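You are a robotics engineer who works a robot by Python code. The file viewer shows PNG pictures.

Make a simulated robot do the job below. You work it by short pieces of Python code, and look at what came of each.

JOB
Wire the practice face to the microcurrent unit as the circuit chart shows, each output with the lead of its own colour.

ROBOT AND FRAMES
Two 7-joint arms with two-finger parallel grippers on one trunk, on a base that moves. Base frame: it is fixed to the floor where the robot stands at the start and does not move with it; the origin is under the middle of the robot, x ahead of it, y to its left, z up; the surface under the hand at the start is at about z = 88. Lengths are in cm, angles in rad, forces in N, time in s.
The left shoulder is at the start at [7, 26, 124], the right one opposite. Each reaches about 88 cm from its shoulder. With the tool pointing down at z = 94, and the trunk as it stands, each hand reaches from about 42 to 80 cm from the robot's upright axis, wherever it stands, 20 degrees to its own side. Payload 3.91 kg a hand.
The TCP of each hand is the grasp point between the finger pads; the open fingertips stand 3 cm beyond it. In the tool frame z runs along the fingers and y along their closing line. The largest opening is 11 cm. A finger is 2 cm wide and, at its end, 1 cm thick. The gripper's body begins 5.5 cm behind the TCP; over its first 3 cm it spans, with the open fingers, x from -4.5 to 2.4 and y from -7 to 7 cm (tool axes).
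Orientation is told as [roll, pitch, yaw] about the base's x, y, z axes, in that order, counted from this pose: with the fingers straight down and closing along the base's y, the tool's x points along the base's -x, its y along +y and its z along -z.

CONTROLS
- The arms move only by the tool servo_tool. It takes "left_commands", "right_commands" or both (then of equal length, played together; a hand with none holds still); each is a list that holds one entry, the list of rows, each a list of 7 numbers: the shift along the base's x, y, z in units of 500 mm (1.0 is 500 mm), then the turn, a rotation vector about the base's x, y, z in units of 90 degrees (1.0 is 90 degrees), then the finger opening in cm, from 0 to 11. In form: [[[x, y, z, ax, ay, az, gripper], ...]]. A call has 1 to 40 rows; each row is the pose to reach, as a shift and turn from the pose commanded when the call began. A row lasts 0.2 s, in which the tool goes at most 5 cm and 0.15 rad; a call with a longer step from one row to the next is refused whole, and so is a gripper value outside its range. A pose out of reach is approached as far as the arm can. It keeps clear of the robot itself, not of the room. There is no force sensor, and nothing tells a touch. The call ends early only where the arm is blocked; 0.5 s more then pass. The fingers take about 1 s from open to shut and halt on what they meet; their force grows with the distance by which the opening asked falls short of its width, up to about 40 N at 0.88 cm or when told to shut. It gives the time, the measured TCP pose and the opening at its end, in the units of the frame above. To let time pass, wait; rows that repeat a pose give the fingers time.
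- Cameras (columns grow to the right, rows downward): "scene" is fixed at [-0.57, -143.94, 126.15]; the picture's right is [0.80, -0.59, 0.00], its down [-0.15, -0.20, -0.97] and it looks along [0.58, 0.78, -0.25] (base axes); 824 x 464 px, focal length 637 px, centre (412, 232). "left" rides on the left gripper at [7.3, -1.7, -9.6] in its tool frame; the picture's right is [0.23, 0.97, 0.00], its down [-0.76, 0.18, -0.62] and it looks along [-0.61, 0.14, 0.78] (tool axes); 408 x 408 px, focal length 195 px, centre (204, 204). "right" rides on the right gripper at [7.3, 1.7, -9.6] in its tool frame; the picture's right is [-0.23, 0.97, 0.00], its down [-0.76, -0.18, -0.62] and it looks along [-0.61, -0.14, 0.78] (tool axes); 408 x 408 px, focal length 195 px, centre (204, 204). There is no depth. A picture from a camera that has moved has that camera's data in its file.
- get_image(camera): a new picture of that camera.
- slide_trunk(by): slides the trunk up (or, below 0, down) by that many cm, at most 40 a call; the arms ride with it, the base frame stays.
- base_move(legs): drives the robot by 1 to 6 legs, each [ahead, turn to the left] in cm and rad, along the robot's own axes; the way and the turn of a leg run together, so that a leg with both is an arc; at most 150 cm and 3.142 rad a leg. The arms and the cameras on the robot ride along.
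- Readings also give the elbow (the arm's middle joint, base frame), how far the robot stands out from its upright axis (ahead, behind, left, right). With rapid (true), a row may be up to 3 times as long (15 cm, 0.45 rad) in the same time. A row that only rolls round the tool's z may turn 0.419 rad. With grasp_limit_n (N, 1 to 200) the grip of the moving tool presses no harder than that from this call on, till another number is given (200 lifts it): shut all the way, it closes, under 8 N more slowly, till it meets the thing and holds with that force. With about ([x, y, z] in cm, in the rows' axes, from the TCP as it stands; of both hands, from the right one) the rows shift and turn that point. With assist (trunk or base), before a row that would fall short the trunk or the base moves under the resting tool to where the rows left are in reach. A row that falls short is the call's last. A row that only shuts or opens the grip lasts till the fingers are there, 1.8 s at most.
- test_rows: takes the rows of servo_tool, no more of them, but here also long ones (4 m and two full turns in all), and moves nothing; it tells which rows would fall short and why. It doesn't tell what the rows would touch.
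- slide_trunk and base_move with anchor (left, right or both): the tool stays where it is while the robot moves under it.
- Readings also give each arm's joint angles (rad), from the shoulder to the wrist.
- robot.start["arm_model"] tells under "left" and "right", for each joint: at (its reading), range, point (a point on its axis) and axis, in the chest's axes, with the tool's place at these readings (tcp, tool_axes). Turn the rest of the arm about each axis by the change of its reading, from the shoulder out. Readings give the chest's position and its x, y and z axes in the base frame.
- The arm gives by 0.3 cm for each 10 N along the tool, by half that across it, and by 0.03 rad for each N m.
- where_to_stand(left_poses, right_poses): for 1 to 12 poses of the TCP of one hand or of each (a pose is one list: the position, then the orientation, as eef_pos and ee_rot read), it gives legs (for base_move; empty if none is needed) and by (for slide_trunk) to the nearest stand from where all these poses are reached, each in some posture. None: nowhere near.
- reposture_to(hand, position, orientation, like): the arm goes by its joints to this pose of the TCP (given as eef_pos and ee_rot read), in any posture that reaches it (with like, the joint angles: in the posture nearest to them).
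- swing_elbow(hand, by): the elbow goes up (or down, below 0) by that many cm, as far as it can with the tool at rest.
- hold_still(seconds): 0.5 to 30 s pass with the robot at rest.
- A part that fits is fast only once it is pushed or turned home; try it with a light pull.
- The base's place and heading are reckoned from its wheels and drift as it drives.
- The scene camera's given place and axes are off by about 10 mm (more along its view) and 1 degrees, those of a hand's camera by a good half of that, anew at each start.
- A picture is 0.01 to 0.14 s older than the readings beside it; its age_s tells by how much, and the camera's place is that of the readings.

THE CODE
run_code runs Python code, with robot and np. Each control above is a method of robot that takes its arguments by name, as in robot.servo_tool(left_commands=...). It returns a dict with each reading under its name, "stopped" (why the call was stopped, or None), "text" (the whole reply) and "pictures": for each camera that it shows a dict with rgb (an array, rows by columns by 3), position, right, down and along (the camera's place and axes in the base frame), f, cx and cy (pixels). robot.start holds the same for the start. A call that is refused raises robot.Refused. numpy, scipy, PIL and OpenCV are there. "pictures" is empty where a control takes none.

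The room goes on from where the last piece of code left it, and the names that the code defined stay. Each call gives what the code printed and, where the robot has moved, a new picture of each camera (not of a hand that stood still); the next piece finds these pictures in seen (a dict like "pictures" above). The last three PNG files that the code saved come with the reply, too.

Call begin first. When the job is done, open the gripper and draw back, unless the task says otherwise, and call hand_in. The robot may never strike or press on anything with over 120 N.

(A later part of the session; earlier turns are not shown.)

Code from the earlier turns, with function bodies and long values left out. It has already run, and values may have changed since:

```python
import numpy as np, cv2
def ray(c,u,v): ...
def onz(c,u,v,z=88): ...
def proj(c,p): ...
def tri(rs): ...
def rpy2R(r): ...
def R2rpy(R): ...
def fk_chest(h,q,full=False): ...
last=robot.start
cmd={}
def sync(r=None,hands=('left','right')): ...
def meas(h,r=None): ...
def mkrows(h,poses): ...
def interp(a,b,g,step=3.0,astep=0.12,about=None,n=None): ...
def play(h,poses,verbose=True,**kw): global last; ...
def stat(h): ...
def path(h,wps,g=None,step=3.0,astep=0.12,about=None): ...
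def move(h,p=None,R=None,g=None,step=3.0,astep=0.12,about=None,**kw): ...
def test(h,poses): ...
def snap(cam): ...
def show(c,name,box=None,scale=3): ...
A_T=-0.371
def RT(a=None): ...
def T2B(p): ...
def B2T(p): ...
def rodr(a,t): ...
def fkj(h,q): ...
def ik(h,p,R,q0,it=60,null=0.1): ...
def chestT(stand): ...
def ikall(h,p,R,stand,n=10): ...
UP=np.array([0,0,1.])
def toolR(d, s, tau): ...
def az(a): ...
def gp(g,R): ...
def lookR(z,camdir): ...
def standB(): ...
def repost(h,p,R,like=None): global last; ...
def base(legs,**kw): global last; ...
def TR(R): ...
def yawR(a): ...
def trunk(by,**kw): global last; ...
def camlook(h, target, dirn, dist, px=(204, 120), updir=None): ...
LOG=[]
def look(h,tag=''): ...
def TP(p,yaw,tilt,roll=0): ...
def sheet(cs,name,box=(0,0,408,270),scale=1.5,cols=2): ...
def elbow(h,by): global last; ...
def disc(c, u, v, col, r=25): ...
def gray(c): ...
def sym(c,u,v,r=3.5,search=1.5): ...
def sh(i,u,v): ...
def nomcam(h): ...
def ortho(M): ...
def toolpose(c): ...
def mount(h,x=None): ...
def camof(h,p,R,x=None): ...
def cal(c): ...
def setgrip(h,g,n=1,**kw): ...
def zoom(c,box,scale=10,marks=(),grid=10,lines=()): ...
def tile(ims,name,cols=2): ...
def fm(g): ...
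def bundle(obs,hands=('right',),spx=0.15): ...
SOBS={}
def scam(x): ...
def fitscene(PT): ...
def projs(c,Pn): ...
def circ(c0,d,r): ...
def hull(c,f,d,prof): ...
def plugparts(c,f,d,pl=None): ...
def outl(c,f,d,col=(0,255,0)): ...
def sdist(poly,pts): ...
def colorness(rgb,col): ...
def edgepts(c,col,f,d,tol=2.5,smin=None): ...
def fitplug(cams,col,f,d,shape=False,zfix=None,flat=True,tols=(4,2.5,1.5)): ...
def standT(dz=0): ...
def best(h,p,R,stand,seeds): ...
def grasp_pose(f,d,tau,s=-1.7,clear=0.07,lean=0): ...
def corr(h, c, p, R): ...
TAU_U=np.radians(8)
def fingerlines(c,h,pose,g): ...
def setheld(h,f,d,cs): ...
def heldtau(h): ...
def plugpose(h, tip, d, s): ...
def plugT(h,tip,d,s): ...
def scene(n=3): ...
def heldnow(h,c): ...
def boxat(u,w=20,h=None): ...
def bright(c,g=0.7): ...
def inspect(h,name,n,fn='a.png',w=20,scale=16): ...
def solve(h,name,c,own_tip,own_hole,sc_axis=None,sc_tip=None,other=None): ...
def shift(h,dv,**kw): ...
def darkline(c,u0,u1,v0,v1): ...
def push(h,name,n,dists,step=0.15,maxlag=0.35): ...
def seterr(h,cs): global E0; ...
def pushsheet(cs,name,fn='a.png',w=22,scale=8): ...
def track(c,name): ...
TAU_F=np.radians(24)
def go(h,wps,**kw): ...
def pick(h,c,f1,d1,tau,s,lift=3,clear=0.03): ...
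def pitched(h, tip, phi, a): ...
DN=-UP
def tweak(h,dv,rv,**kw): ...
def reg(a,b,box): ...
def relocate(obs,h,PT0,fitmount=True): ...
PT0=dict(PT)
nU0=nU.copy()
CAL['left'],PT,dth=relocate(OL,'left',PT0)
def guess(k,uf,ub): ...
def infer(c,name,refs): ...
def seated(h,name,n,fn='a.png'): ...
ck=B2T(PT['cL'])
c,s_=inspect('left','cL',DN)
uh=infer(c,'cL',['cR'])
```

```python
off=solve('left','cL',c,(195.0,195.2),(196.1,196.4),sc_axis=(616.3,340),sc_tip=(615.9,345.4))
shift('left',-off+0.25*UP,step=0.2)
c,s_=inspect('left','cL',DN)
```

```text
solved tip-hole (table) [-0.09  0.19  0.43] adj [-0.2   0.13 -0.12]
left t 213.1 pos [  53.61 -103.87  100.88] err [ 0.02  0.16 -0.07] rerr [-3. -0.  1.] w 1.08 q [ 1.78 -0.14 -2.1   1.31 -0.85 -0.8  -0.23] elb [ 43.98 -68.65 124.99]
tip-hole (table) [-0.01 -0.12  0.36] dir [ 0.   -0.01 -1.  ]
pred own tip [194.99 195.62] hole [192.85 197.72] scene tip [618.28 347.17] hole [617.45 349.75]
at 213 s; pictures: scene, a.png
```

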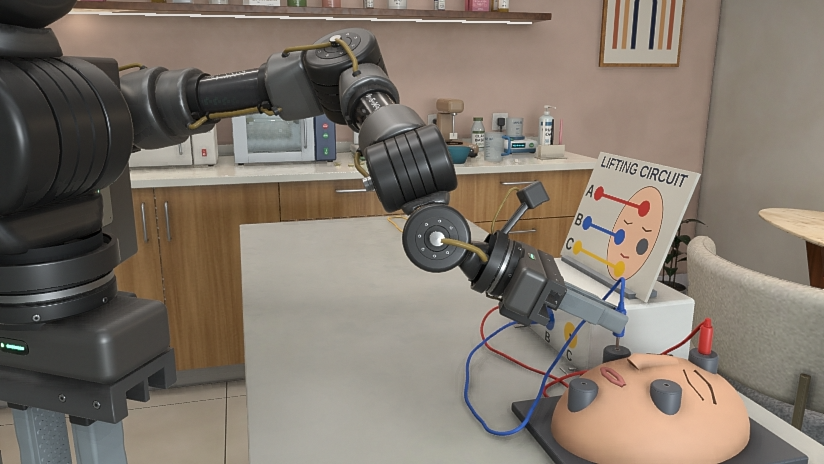

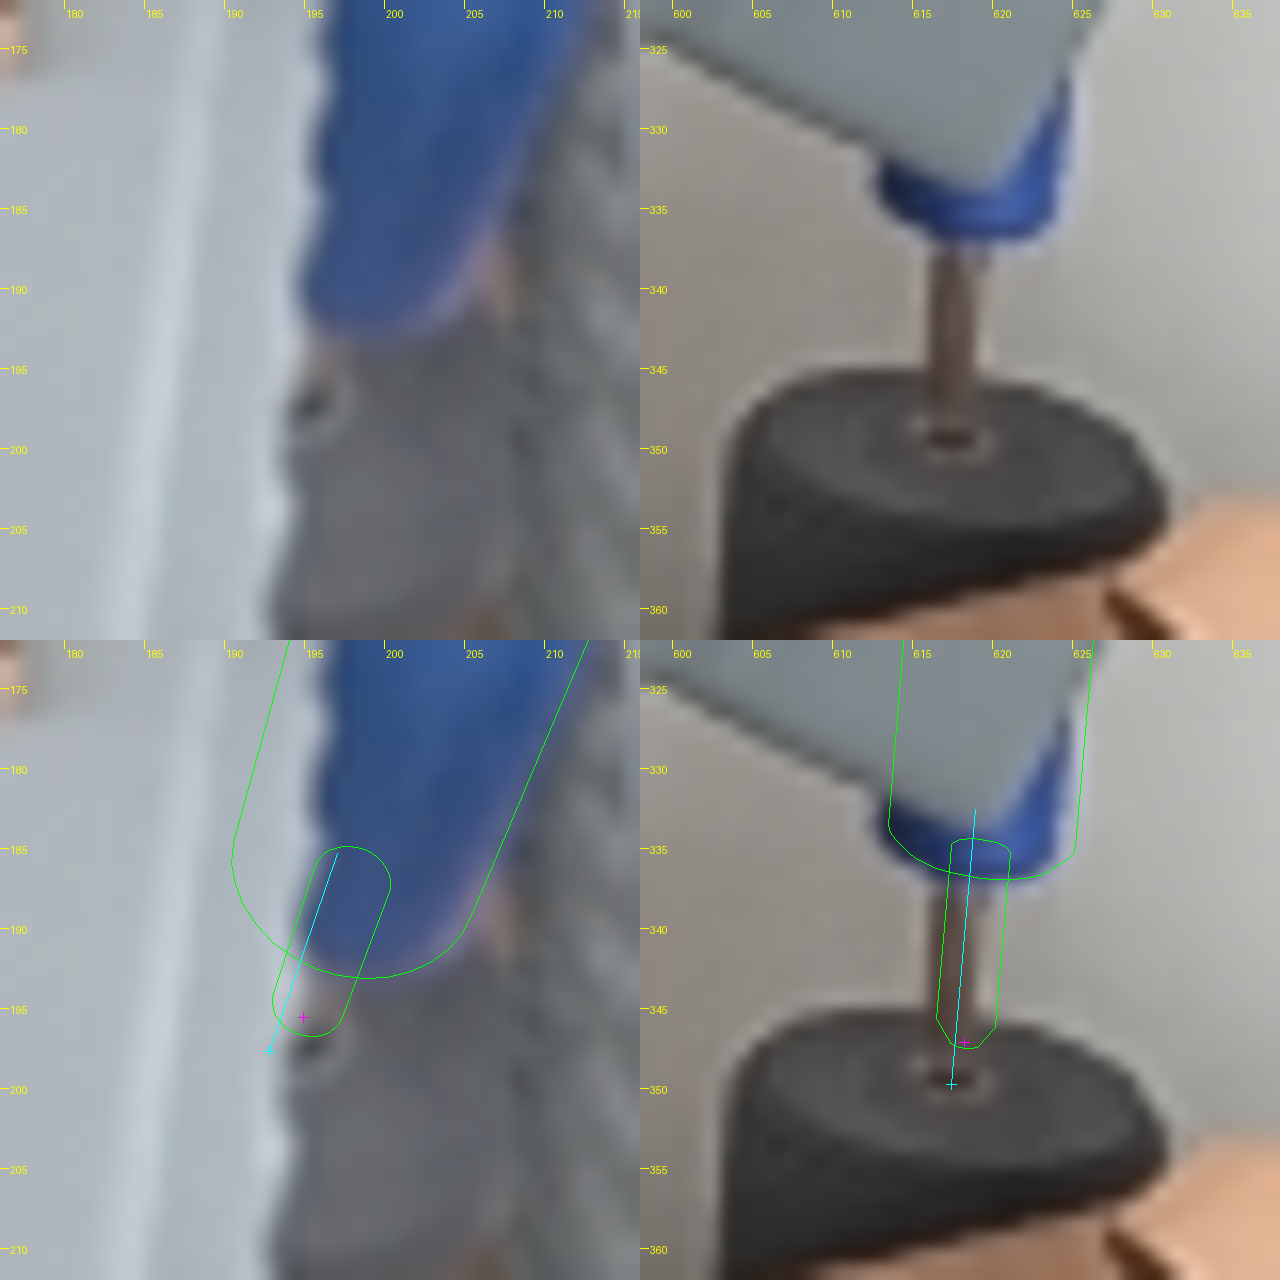

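```python
off=solve('left','cL',c,(195.0,195.2),(195.0,196.8),sc_axis=(617.65,342))
lat=off-DN*(off@DN)
shift('left',-lat,verbose=False)
seterr('left',LOG[-2:])
cs=push('left','cL',DN,[0.4,0.3,0.3,0.25,0.2],maxlag=0.3)
pushsheet(cs,'cL')
```

```text
solved tip-hole (table) [-0.01  0.05  0.32] adj [-0.    0.17 -0.04]
cmd +0.40 depth -0.08 lag 0.12 lat [-0.    0.05  0.  ] rot [1. 1. 1.] w 1.08
cmd +0.30 depth 0.28 lag 0.05 lat [0.08 0.1  0.  ] rot [ 1. -1.  2.] w 1.08
cmd +0.30 depth 0.50 lag 0.13 lat [0.08 0.08 0.  ] rot [ 1. -5.  2.] w 1.08
cmd +0.25 depth 0.65 lag 0.22 lat [-0.01  0.08  0.  ] rot [-2. -5.  1.] w 1.08
cmd +0.20 depth 0.77 lag 0.29 lat [-0.09  0.18  0.  ] rot [-1. -6.  4.] w 1.08
at 217 s; pictures: scene, left, a.png
```

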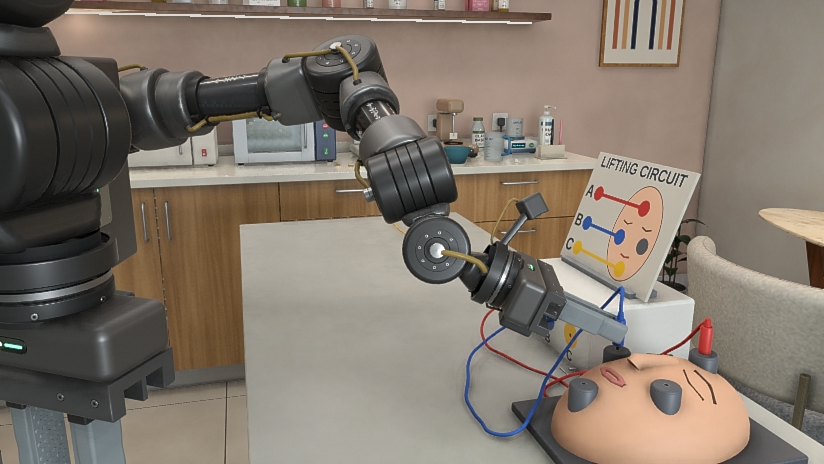

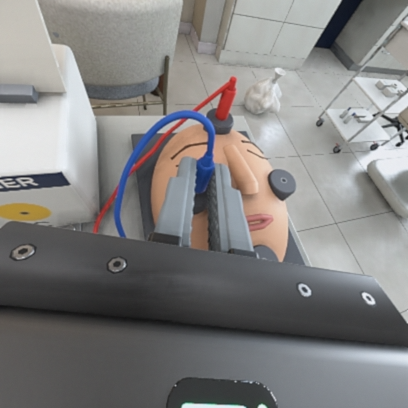

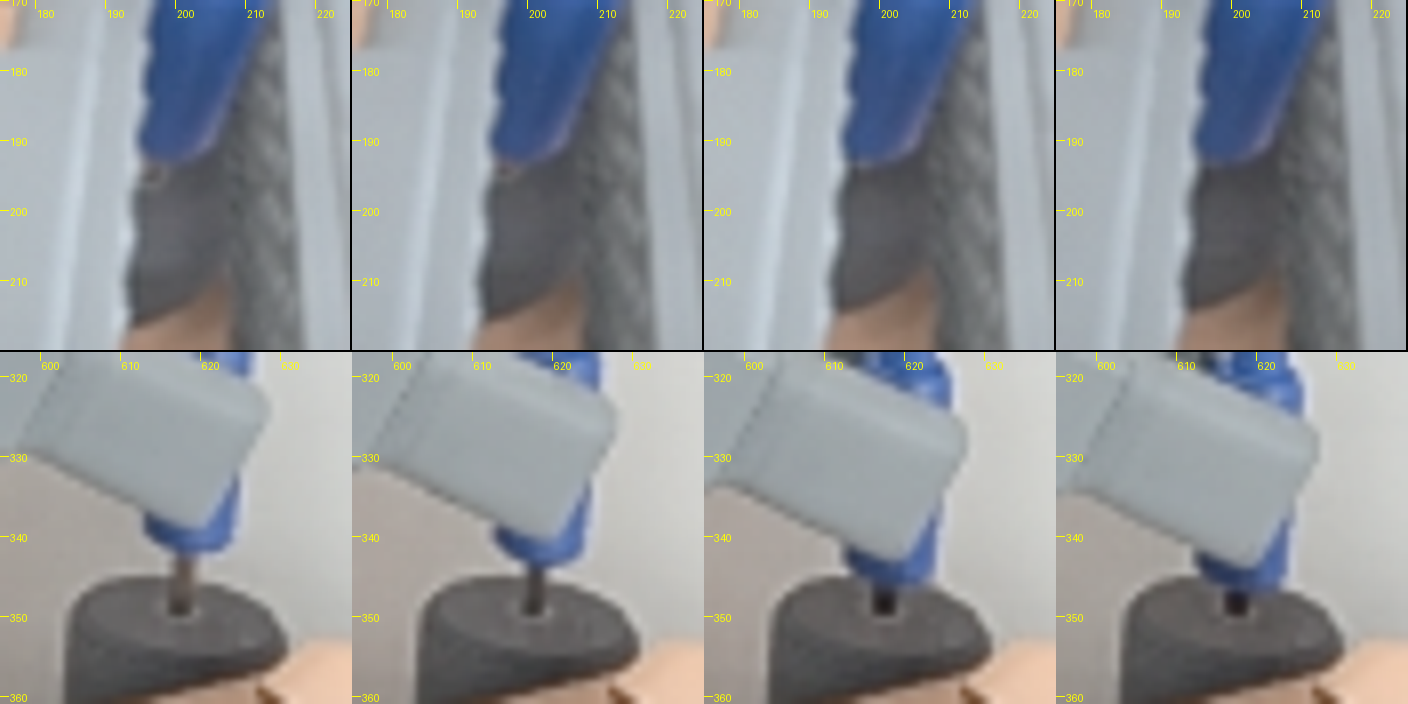

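```python
H=T2B(az(-0.35));Hy=np.cross(UP,H)
tweak('left',H*0.08,Hy*0.008)
cs=push('left','cL',DN,[0.2,0.15,0.15,0.15,0.12,0.12],maxlag=0.62)
bx=(608,314,630,340)
for k in cs: print(reg(cs[0][1],k[1],bx))
pushsheet(cs,'cL')
```

```text
cmd +0.20 depth 0.86 lag 0.41 lat [-0.09  0.14  0.  ] rot [ 2. -4. -4.] w 1.08
cmd +0.15 depth 0.98 lag 0.44 lat [-0.05  0.17  0.  ] rot [ 1. -8.  1.] w 1.08
cmd +0.15 depth 1.22 lag 0.36 lat [-0.15  0.16  0.  ] rot [ 3. -5. -0.] w 1.08
cmd +0.15 depth 1.30 lag 0.42 lat [-0.12  0.15  0.  ] rot [ 2. -8.  1.] w 1.08
cmd +0.12 depth 1.35 lag 0.48 lat [-0.13  0.15  0.  ] rot [ 1. -9.  2.] w 1.08
cmd +0.12 depth 1.36 lag 0.58 lat [-0.15  0.12  0.  ] rot [ -1. -12.   2.] w 1.08
[0. 0.]
[-0.15  0.75]
[-0.33  3.77]
[-0.46  4.29]
[-0.49  4.61]
[-0.63  4.66]
at 221 s; pictures: scene, left, a.png
```

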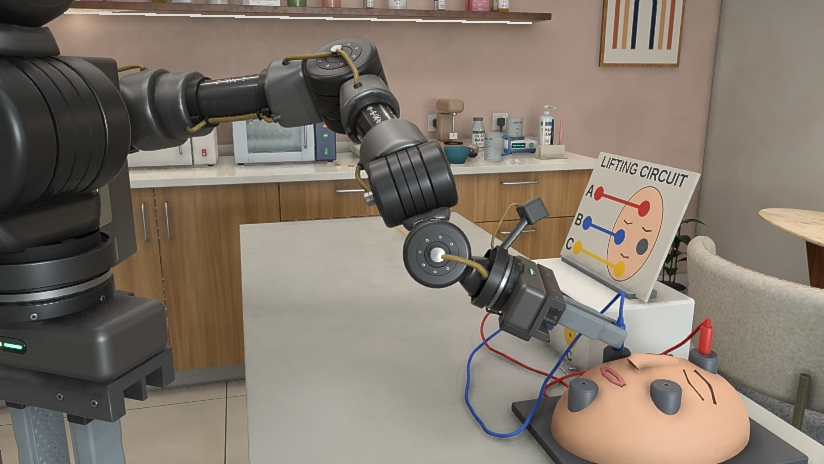

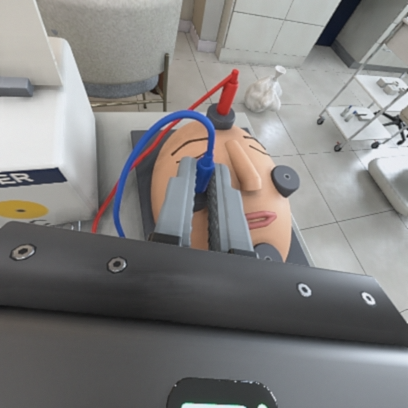

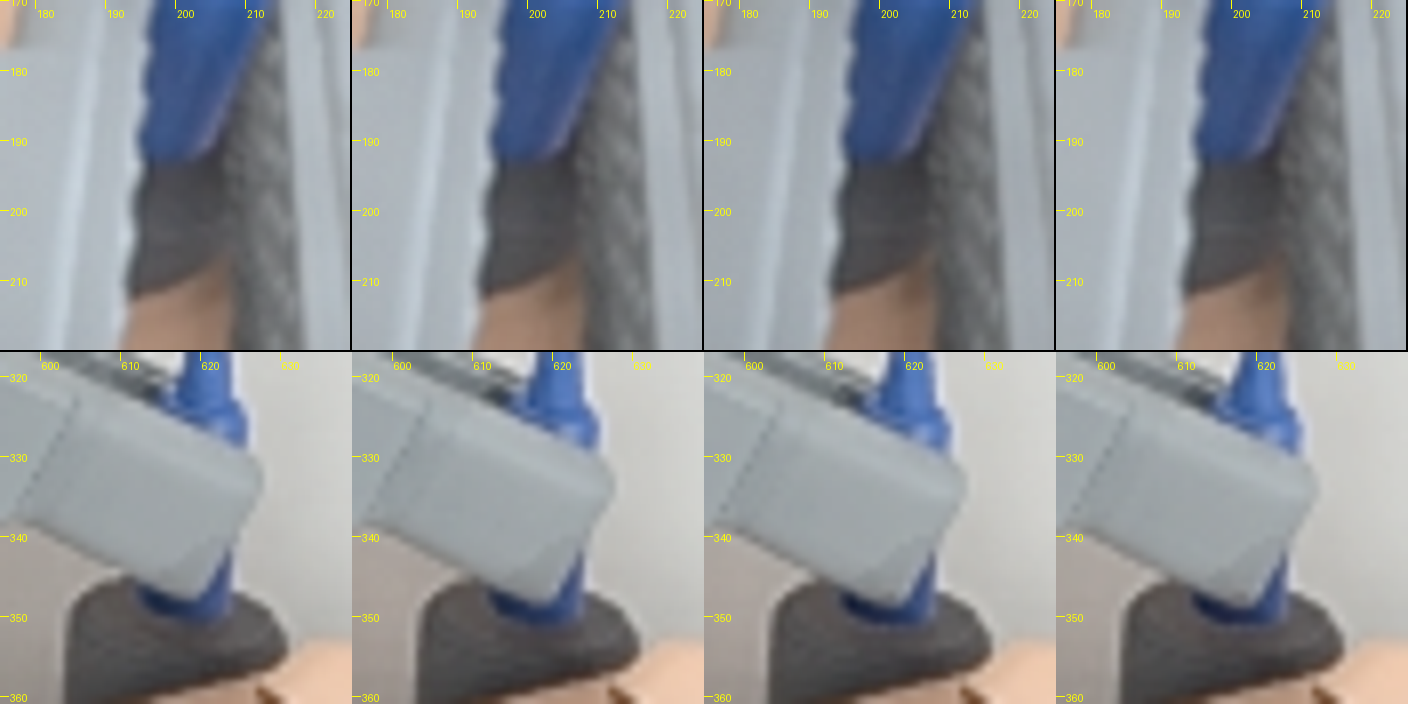

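```python
tweak('left',T2B([0.02,0.07,0]),Hy*0.004)
cs2=push('left','cL',DN,[0.0,0.1,0.08],maxlag=0.75)
for k in cs2: print(reg(cs[0][1],k[1],bx))
s_=cs2[-1][1]
tile([zoom(s_,boxat(SOBS['cL']-[0,15],25),12,lines=outl(s_,PT['cL'],DN)),zoom(s_,boxat(SOBS['cL']-[0,15],25),12)],'a.png')
```

```text
cmd +0.00 depth 1.25 lag 0.68 lat [-0.19  0.04  0.  ] rot [ -4. -16.  -2.] w 1.08
cmd +0.10 depth 1.26 lag 0.78 lat [-0.19  0.04  0.  ] rot [ -4. -15.  -1.] w 1.08
halt
[-0.8  4.6]
[-0.79  4.62]
at 222 s; pictures: scene, a.png
```

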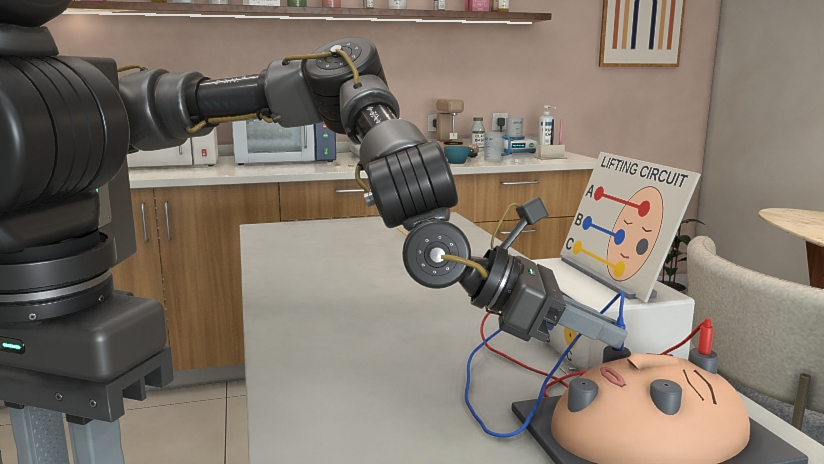

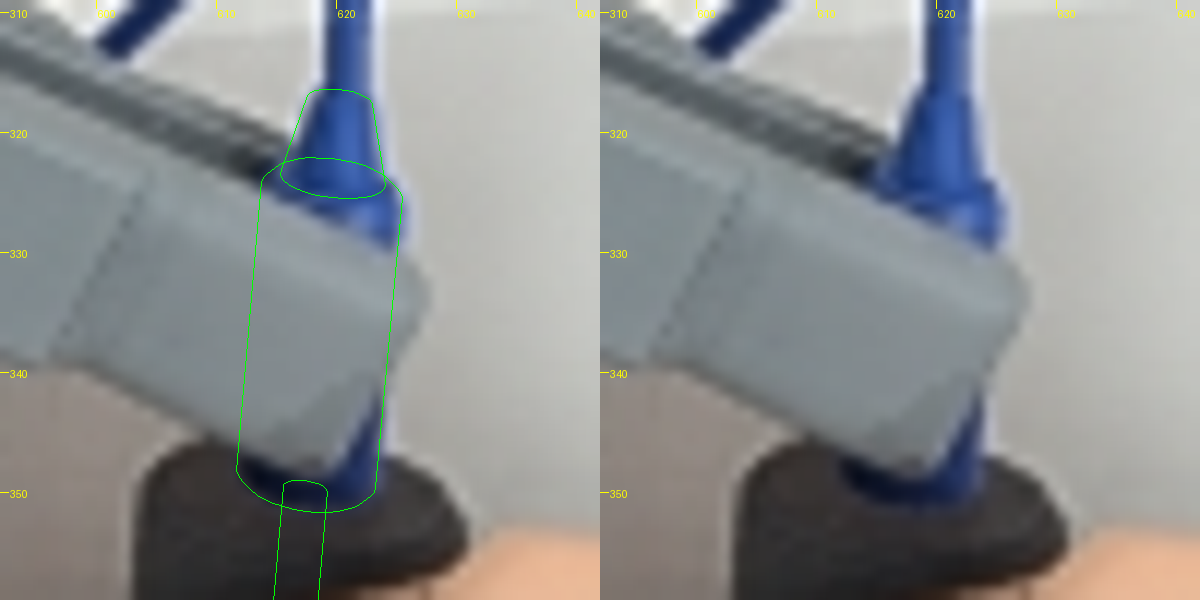

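```python
tweak('left',-H*0.08+UP*0.35,-Hy*0.006)
tweak('left',UP*0.33,-Hy*0.006)
cs3=push('left','cL',DN,[-0.04,-0.14,0.3,-0.15],maxlag=0.8)
for k in cs3: print(reg(cs[0][1],k[1],bx))
setgrip('left',1.6,verbose=False);setgrip('left',2.4)
p,R=cmd['left']
go('left',[(p-R[:,2]*3,R)],step=0.6)
seated('left','cL',DN)
```

```text
cmd +-0.04 depth 1.32 lag 0.03 lat [-0.07  0.02  0.  ] rot [ 3. -1.  2.] w 1.08
cmd +-0.14 depth 1.32 lag -0.10 lat [-0.07  0.02  0.  ] rot [ 4. -0.  3.] w 1.08
cmd +0.30 depth 1.33 lag 0.18 lat [-0.04  0.05  0.  ] rot [ 2. -4.  1.] w 1.08
cmd +-0.15 depth 1.33 lag 0.03 lat [-0.04  0.05  0.  ] rot [ 2. -3. -0.] w 1.08
[-0.57  4.65]
[-0.52  4.67]
[-0.62  4.62]
[-0.69  4.63]
left t 226.4 pos [  53.56 -103.89   99.14] err [-0.06  0.13 -0.08] rerr [-0. -1.  1.] w 2.39 q [ 1.75 -0.14 -2.12  1.29 -0.82 -0.82 -0.25] elb [ 44.32 -69.02 123.87]
left t 227.9 pos [  51.57 -102.03  100.36] err [ 0.01  0.18 -0.08] rerr [-1. -1.  0.] w 2.39 q [ 1.77 -0.12 -2.05  1.42 -0.96 -0.88 -0.15] elb [ 44.69 -68.23 124.84]
at 228 s; pictures: scene, left, a.png
```

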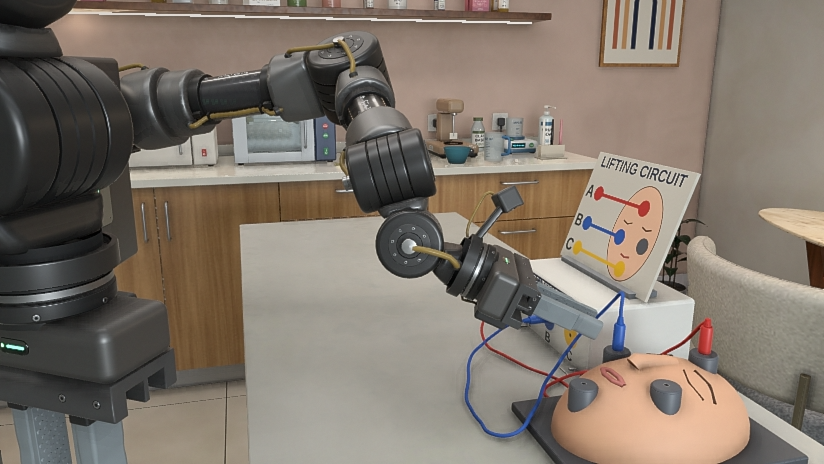

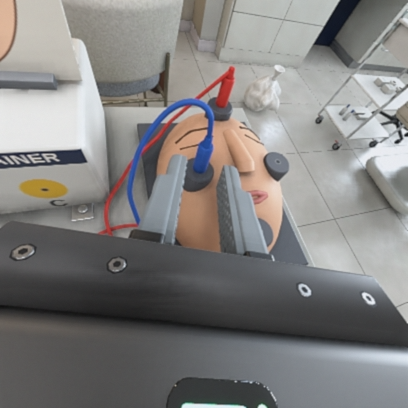

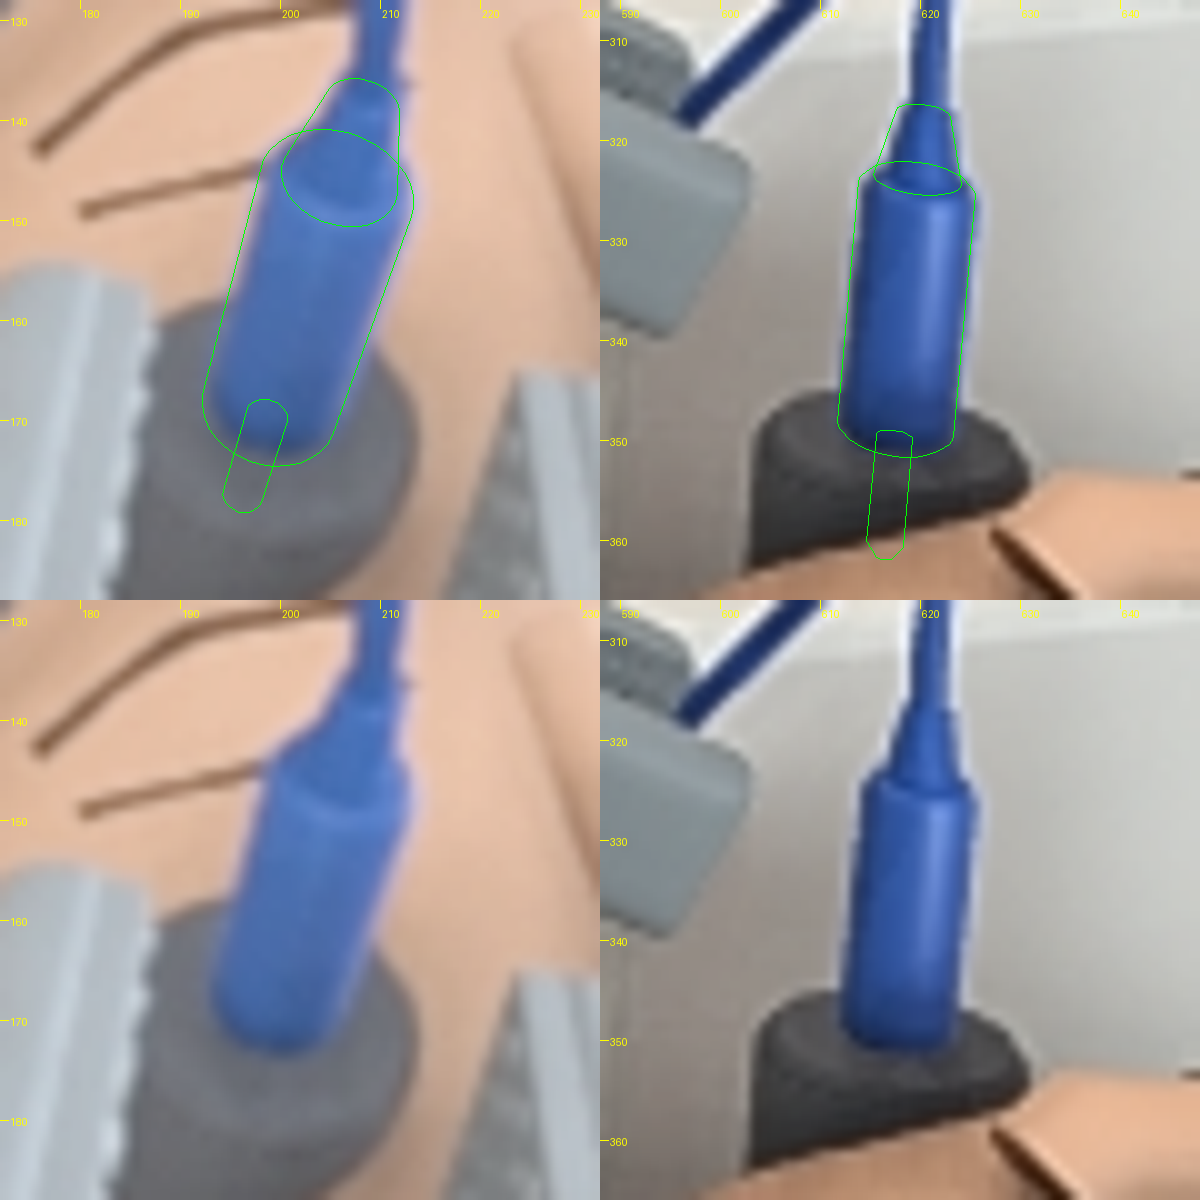

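```python
p,R=cmd['left']
go('left',[(p-R[:,2]*4+UP*2,R)],step=1.5)
go('left',[TP([72,-62,108],-3.5,-0.3),TP([68,-46,104],-2.6,0.0),TP([68,-42,104],-1.6,0.0)],astep=0.13)
def fam(h,p,R,stand,q0):
    o,Rc=chestT(stand);q,e,mg,ps=ik(h,Rc.T@(p-o),Rc.T@R,q0,it=70)
    return round(mg,2) if e<2e-3 else -1
tk=dict(yelN=(gp([89.7,-2,88.5],toolR([0,-1,0],-UP,TAU_U)),[1.9,.9,-2.2,1.2,-1.2,.4,.3]),yelNup=(gp([89.7,-2,94],toolR([0,-1,0],-UP,TAU_U)),[1.9,.9,-2.2,1.2,-1.2,.4,.3]),
 C=(gp([90.2,-64.5,92],toolR([1,0,0],[0,-.27,-1],TAU_U)),[1.7,.2,-1.9,1.1,-1.1,.2,2.7]),
 mid=(gp([66,-62,96],toolR(az(-1),-UP,TAU_U)),[1.9,.2,-1.9,1.5,-1.1,.2,2.]),
 y2=(gp([80,-22,88.5],toolR(az(1.2),-UP,TAU_F)),[1.9,.5,-2.2,1.5,-1.2,.4,-2]),
 chin=(gp([83.7,-82.3,97],toolR(DN,az(-0.6),TAU_F)),[1.6,0,-1.9,1.3,-.8,-.8,-.3]))
for Y in (-44,-38,-32):
  for hd in (-0.35,-0.5,-0.65):
    print(Y,hd,{n:float(fam('left',*v[0],(19.3,Y,hd,118),v[1])) for n,v in tk.items()})
```

```text
left t 229.3 pos [ 48.98 -99.9  104.08] err [ 0.16 -0.11  0.02] rerr [-1. -1.  0.] w 2.39 q [ 1.83 -0.11 -1.96  1.56 -1.2  -0.9   0.04] elb [ 44.39 -68.07 127.47]
left t 234.3 pos [ 48.15 -63.68 103.91] err [ 0.    0.12 -0.09] rerr [-4.  1.  0.] w 2.39 q [ 2.15  0.64 -1.97  2.2  -1.27  0.35  1.76] elb [ 53.72 -40.54 135.52]
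-44 -0.35 {'yelN': 0.21, 'yelNup': 0.13, 'C': 0.28, 'mid': 0.34, 'y2': 0.15, 'chin': 0.3}
-44 -0.5 {'yelN': 0.11, 'yelNup': 0.0, 'C': 0.22, 'mid': 0.22, 'y2': 0.08, 'chin': 0.5}
-44 -0.65 {'yelN': -1.0, 'yelNup': -1.0, 'C': 0.08, 'mid': 0.1, 'y2': -1.0, 'chin': 0.65}
-38 -0.35 {'yelN': 0.25, 'yelNup': 0.17, 'C': -1.0, 'mid': 0.26, 'y2': 0.17, 'chin': 0.1}
-38 -0.5 {'yelN': 0.15, 'yelNup': 0.04, 'C': 0.29, 'mid': 0.28, 'y2': 0.12, 'chin': 0.33}
-38 -0.65 {'yelN': -1.0, 'yelNup': -1.0, 'C': 0.17, 'mid': 0.16, 'y2': 0.05, 'chin': 0.54}
-32 -0.35 {'yelN': 0.28, 'yelNup': 0.22, 'C': -1.0, 'mid': 0.09, 'y2': 0.19, 'chin': -1.0}
-32 -0.5 {'yelN': 0.2, 'yelNup': 0.1, 'C': -1.0, 'mid': 0.3, 'y2': 0.16, 'chin': 0.11}
-32 -0.65 {'yelN': 0.03, 'yelNup': -1.0, 'C': 0.26, 'mid': 0.25, 'y2': 0.1, 'chin': 0.37}
at 234 s; pictures: scene, left
```

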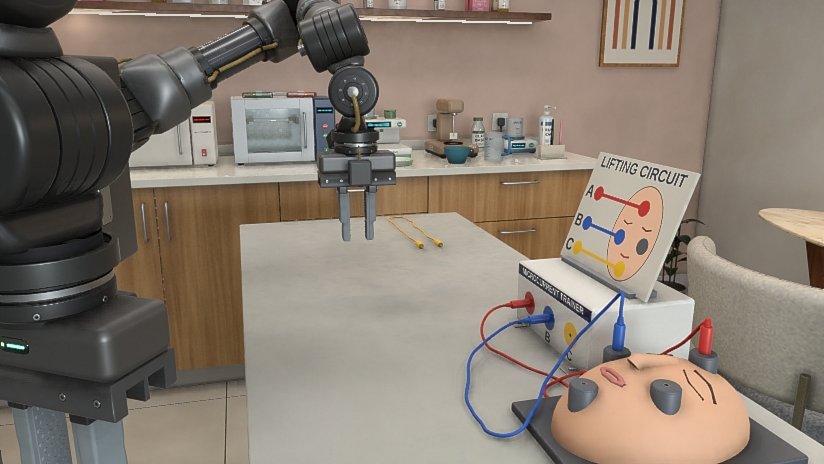

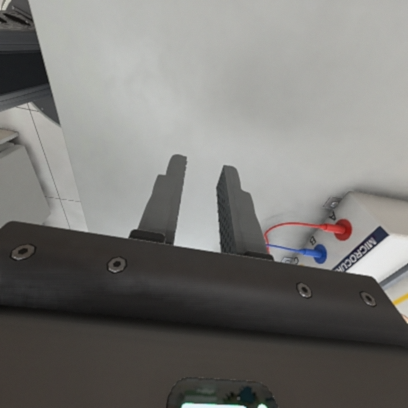

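```python
base([[-14,0]])
x,y,a=last['robot x, y, heading'];tg=T2B([19.2,-43,0]);d=tg[:2]-[x,y];hd=np.arctan2(d[1],d[0])
base([[0,hd-a]])
x,y,a=last['robot x, y, heading'];d=tg[:2]-[x,y]
base([[d@[np.cos(a),np.sin(a)]-0.3,0]])
x,y,a=last['robot x, y, heading']
base([[0,A_T-0.38-a]])
print(standT(),B2T(cmd['left'][0]),B2T(cmd['right'][0]))
```

```text
base None [  5.94 -49.82   0.  ] -0.266 [49.9, 28.4, 53.9, 65.8]
base None [  5.92 -50.1    0.  ] 0.486 [49.7, 28.4, 53.7, 65.9]
base None [ 19.38 -43.06   0.  ] 0.486 [49.4, 28.4, 53.8, 65.8]
base None [ 19.15 -43.22   0.  ] -0.379 [49.7, 28.4, 53.8, 65.9]
(np.float64(19.077668552462125), np.float64(-43.33148350336505), np.float64(-0.3783987223849916), np.float64(119.01)) [ 68.77 -36.86 103.93] [ 36.28 -91.45 103.94]
at 243 s; pictures: scene, right, left
```

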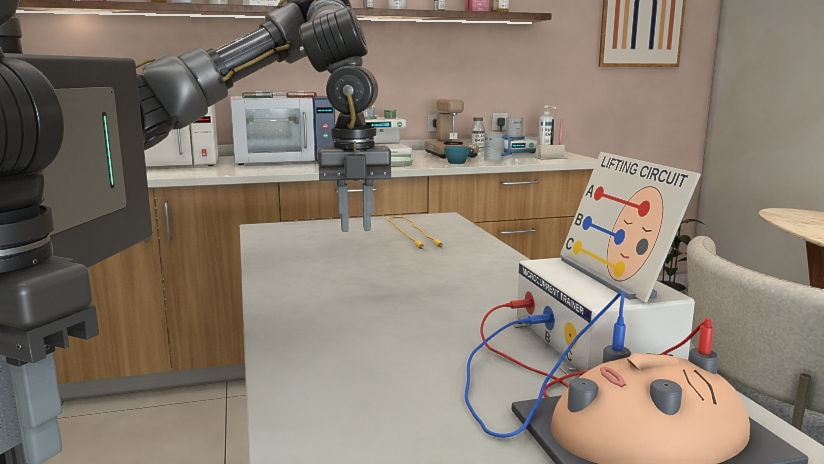

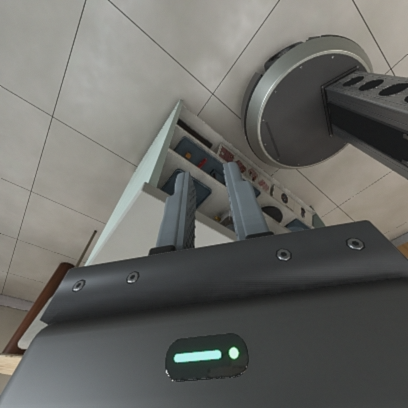

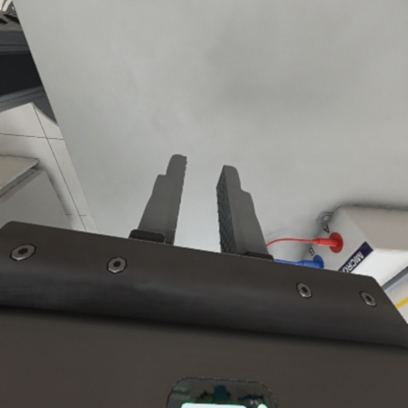

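```python
cs=[]
for w in [TP([80,-60,100],-0.5,0.3),TP([78,-66,106],-0.7,0.25),TP([76,-75,106],-0.9,0.3)]:
    go('left',[w],g=11); cs.append(look('left','cal'))
ims=[]
for c in cs:
    k=cal(c);ims.append(zoom(c,(100,50,408,250),3,[proj(k,PT[n]) for n in ('C','chin','cR')],grid=20))
tile(ims,'a.png');print([c['id'] for c in cs])
```

```text
left t 245.5 pos [ 52.75 -84.88  99.95] err [-0.05  0.04 -0.05] rerr [3. 4. 4.] w 10.96 q [ 1.9   0.13 -1.94  1.43 -1.18  0.09  2.77] elb [ 52.64 -56.26 130.09]
left t 246.7 pos [ 48.92 -89.52 105.99] err [ 0.15  0.27 -0.01] rerr [-2.  3.  1.] w 10.96 q [ 1.98 -0.03 -1.92  1.19 -1.22  0.32  2.52] elb [ 47.99 -59.73 133.24]
left t 248.1 pos [ 43.69 -97.26 106.14] err [0.05 0.19 0.14] rerr [-0.  4. -4.] w 10.96 q [ 1.96 -0.27 -1.98  0.86 -1.15  0.43  2.29] elb [ 40.67 -65.25 131.08]
[129, 130, 131]
at 248 s; pictures: scene, left, a.png
```

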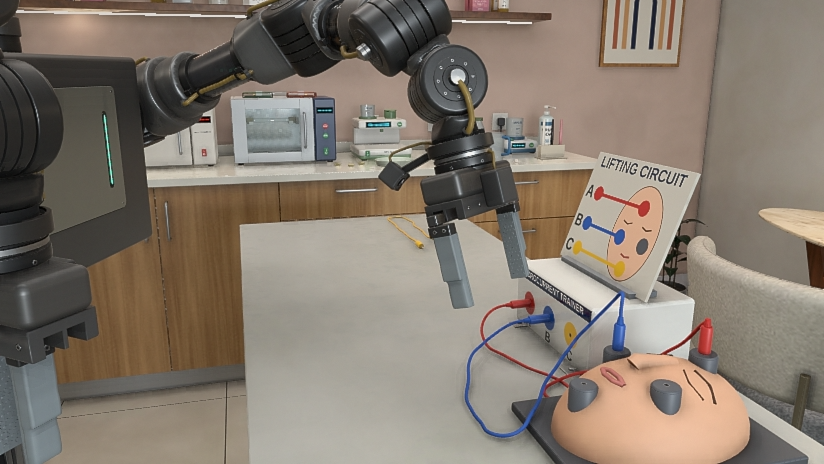

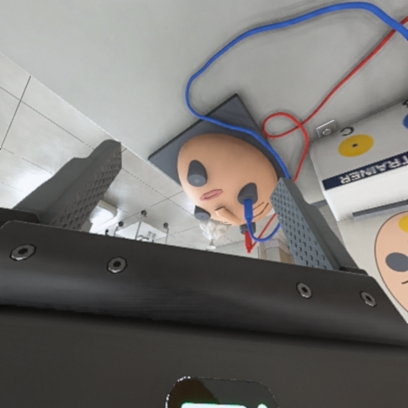

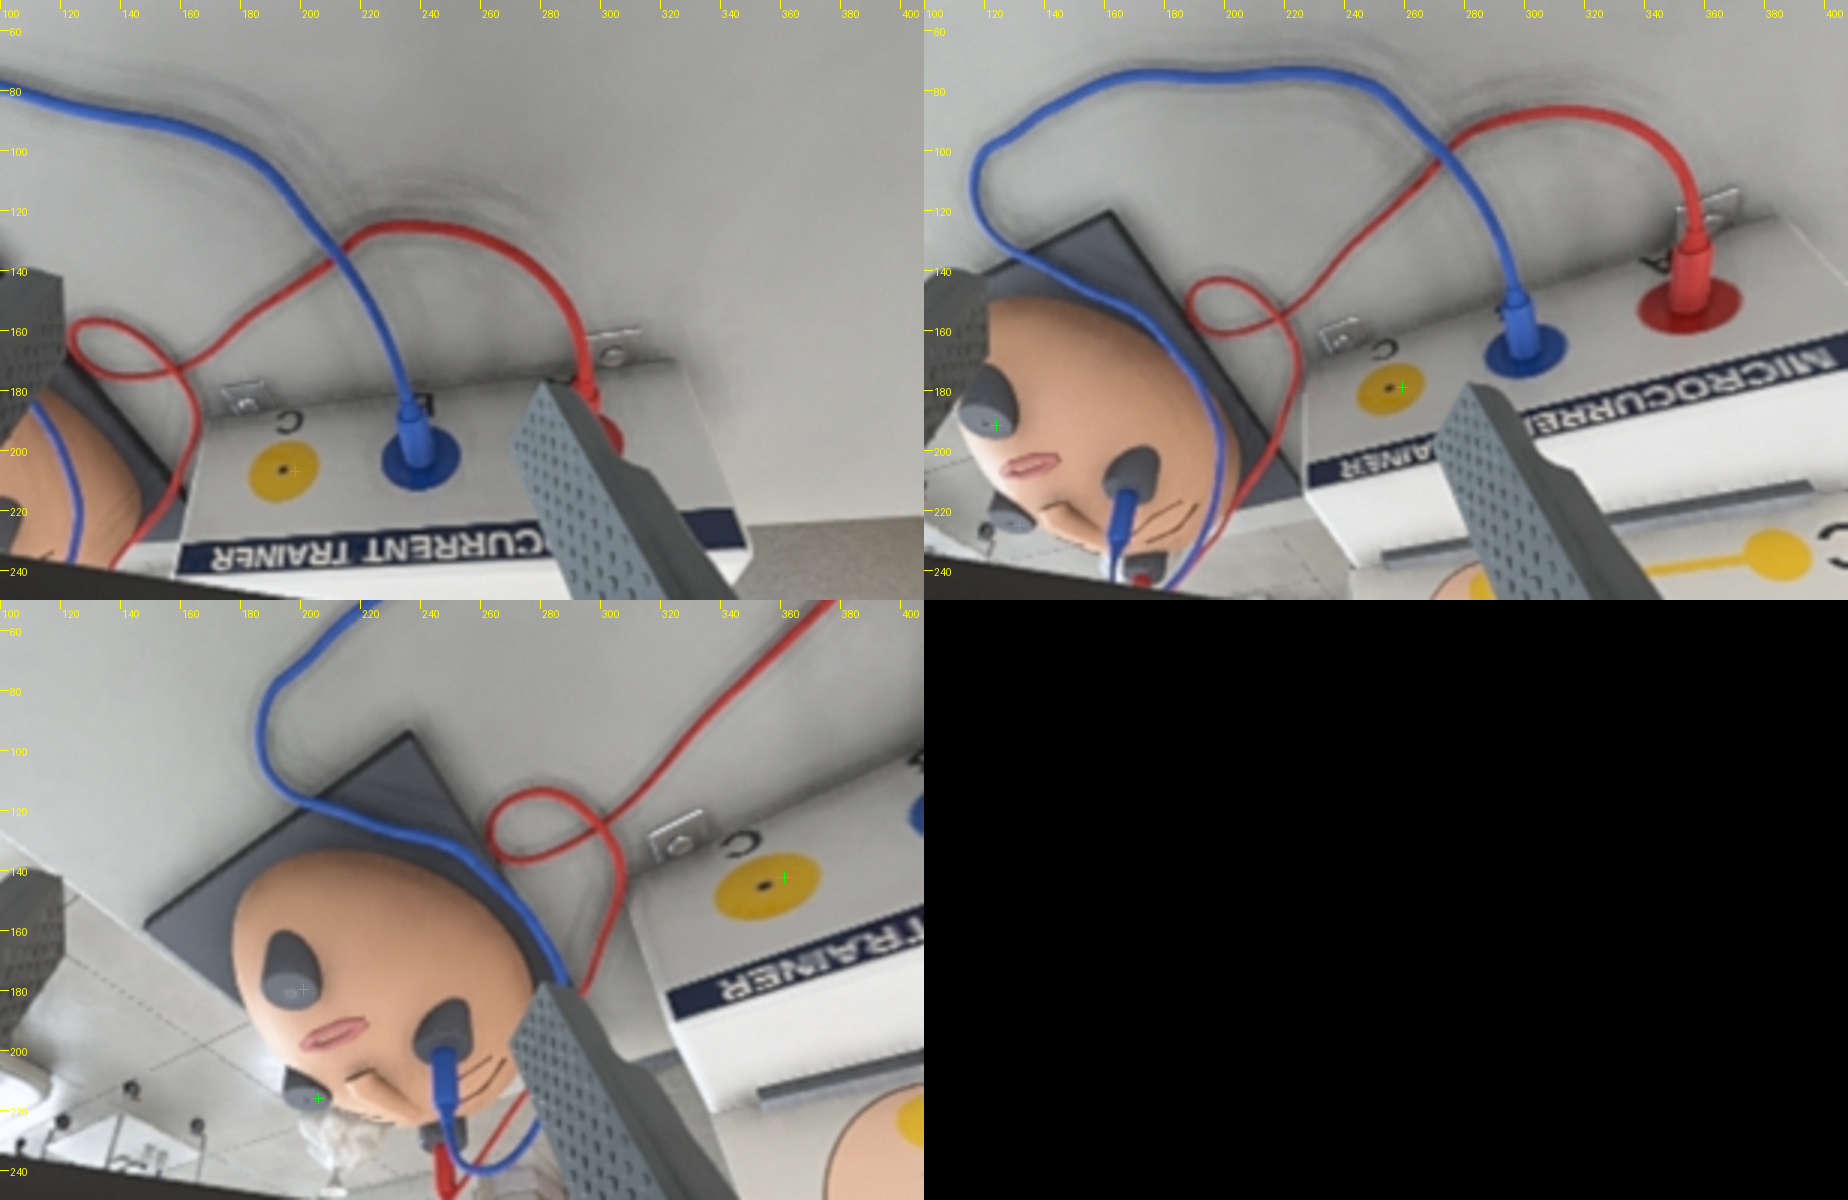

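```python
raw={129:dict(C=(194.4,206.3)),130:dict(C=(255,179),chin=(120.3,191),cR=(128.3,224.3)),131:dict(C=(354.8,145.3),chin=(196.8,180.7),cR=(202.2,216.2))}
OL2=[]
for i,d in raw.items():
    for n,u0 in d.items():
        u,f=sym(LOG[i],*u0,r=2.8,search=0.5); print(i,n,u,np.round(u-u0,1),round(f,2))
        OL2.append((i,n,u if np.abs(u-u0).max()<0.9 else np.array(u0)))
_,PT,dth=relocate(OL2,'left',PT0,fitmount=False)
nU=RT(dth)@nU0
SC=fitscene(PT)
for n,p in PT.items(): print(n,B2T(p))
go('left',[TP([72,-55,105],-1.3,0.1),TP([80,-25,101],-1.57,0.1),TP([90,-3,97],-1.57,0.14)],g=3.0)
c=look('left','yel');cc=cal(c);s_=scene()
tile([zoom(cc,(150,100,290,210),6),zoom(s_,(400,215,455,260),14)],'a.png')
```

```text
129 C [194.48 206.71] [0.1 0.4] 0.01
130 C [255.2  179.47] [0.2 0.5] 0.0
130 chin [120.51 191.36] [0.2 0.4] 0.11
130 cR [128.75 224.59] [0.5 0.3] 0.12
131 C [354.91 145.4 ] [0.1 0.1] 0.01
131 chin [197.02 181.28] [0.2 0.6] 0.45
131 cR [202.33 217.  ] [0.1 0.8] 0.18
rms 0.1 max 0.18 pose 0.033 finger [ 0.52 -0.7   0.4   1.07 -0.1  -0.36 -0.71  0.98]
mount [-0.56  0.32  0.58] [ 5.04 -2.38 -2.94] shift [-0.13 -0.77 -0.02] turn -8.1 sd [0. 0. 0.] [0.1 0.1 0.1] [0.05 0.05 0.05] 2.7
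scene [-0.22 -0.33 -0.69] [-0.78 -2.49  0.34] res [-0.11 -0.03 -0.09 -0.07  0.17  0.    0.01  0.01  0.08  0.28  0.1   0.02 -0.17 -0.21]
A [ 91.92 -52.88  91.99]
B [ 91.91 -59.05  92.  ]
C [ 91.96 -65.23  91.98]
cL [ 89.87 -78.83  96.2 ]
cR [ 89.85 -87.22  96.27]
chin [ 83.48 -83.02  95.13]
fore [ 97.44 -83.03  96.86]
left t 253.9 pos [ 82.88 -35.23  97.04] err [0.09 0.2  0.04] rerr [-1. -1.  0.] w 2.96 q [ 2.06  1.02 -2.42  1.04 -1.26  0.56  0.38] elb [ 61.21 -24.08 126.94]
at 254 s; pictures: scene, left, a.png
```

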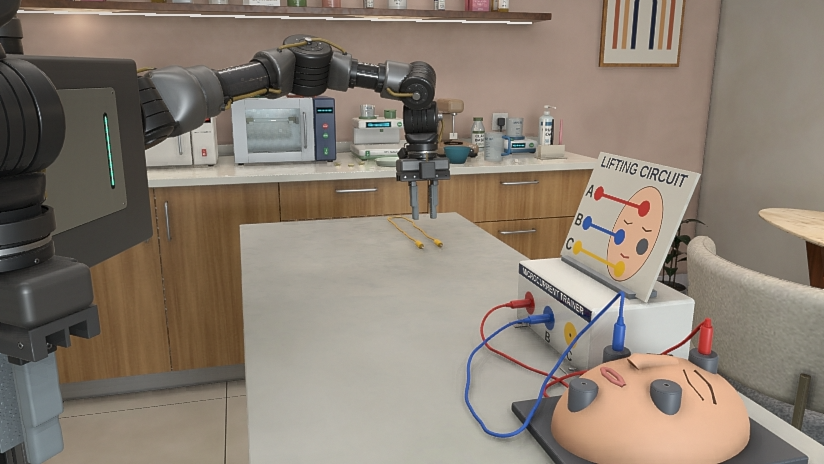

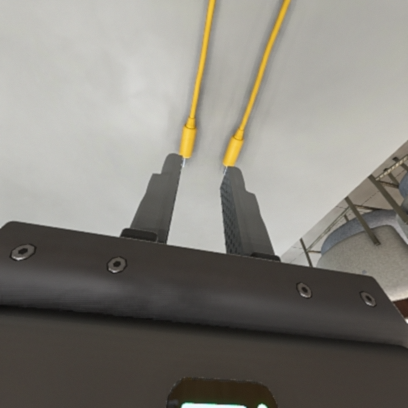

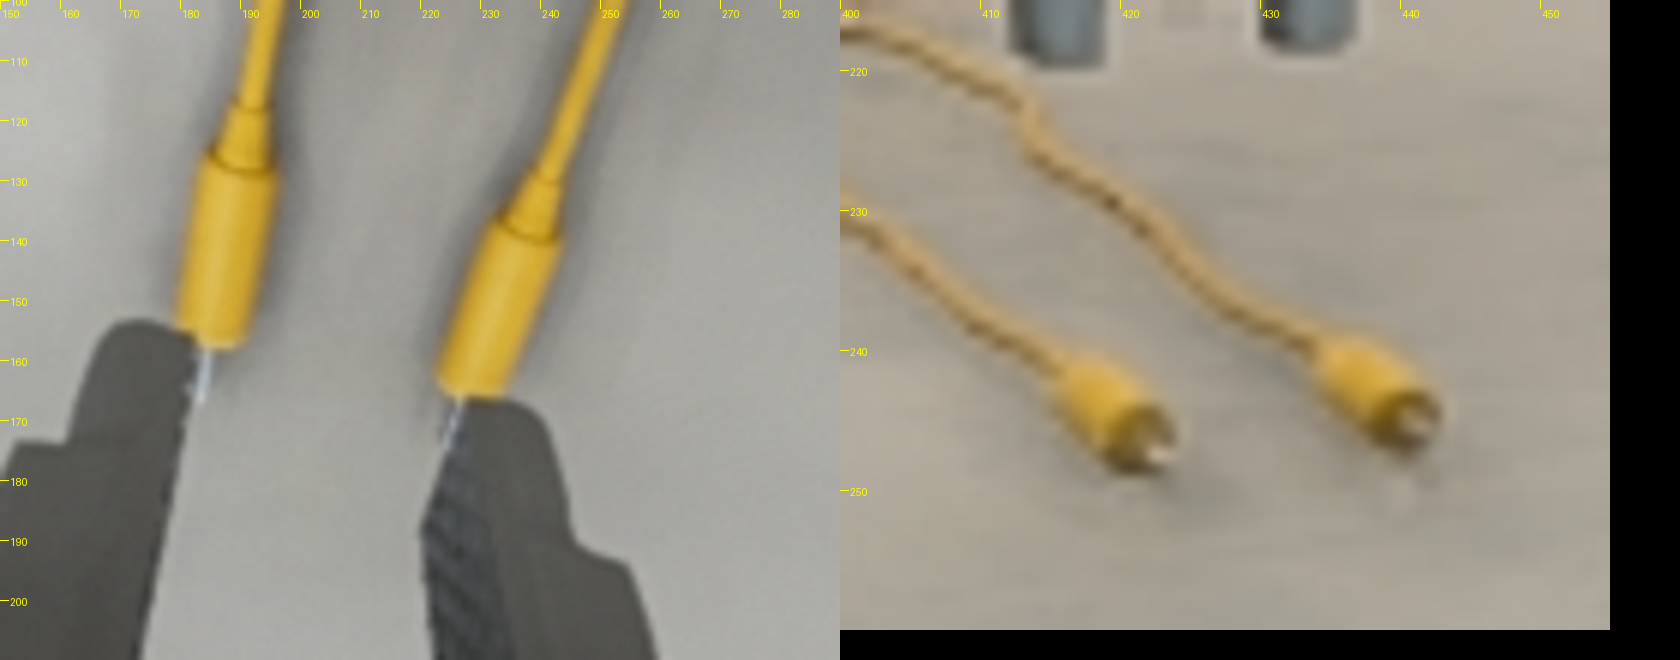

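```python
ZP=88.52
f,d=fitplug([cc],'y',*guess(cc,(185,154),(190,125)),zfix=ZP)
p,R=grasp_pose(f,d,TAU_U,s=-1.8)
go('left',[corr('left',c,p+[0,0,2.0],R)],step=1.5)
c=look('left','hover');cc=cal(c);s_=scene()
f1,d1=fitplug([cc],'y',f,d,zfix=ZP)
fitplug([cc,cal(LOG[-2])],'y',f,d)
tile([zoom(cc,(160,120,250,210),7,lines=outl(cc,f1,d1)+fingerlines(cc,'left',toolpose(c),2.99)),zoom(s_,boxat(proj(s_,f1)-[0,8],22),14,lines=outl(s_,f1,d1)+fingerlines(s_,'left',toolpose(c),2.99))],'a.png')
```

```text
plug [88.63 -5.78 88.52] az -1.559 el -0.0 rms 0.26 
left t 255.0 pos [ 81.1  -35.44  93.15] err [-0.08  0.21  0.12] rerr [-2. -5.  2.] w 2.96 q [ 1.97  1.09 -2.31  1.16 -1.23  0.44  0.46] elb [ 60.51 -21.88 124.44]
plug [88.57 -5.8  88.52] az -1.561 el -0.0 rms 0.31 
plug [88.61 -6.04 88.16] az -1.562 el -0.0 rms 0.22
at 255 s; pictures: scene, left, a.png
```

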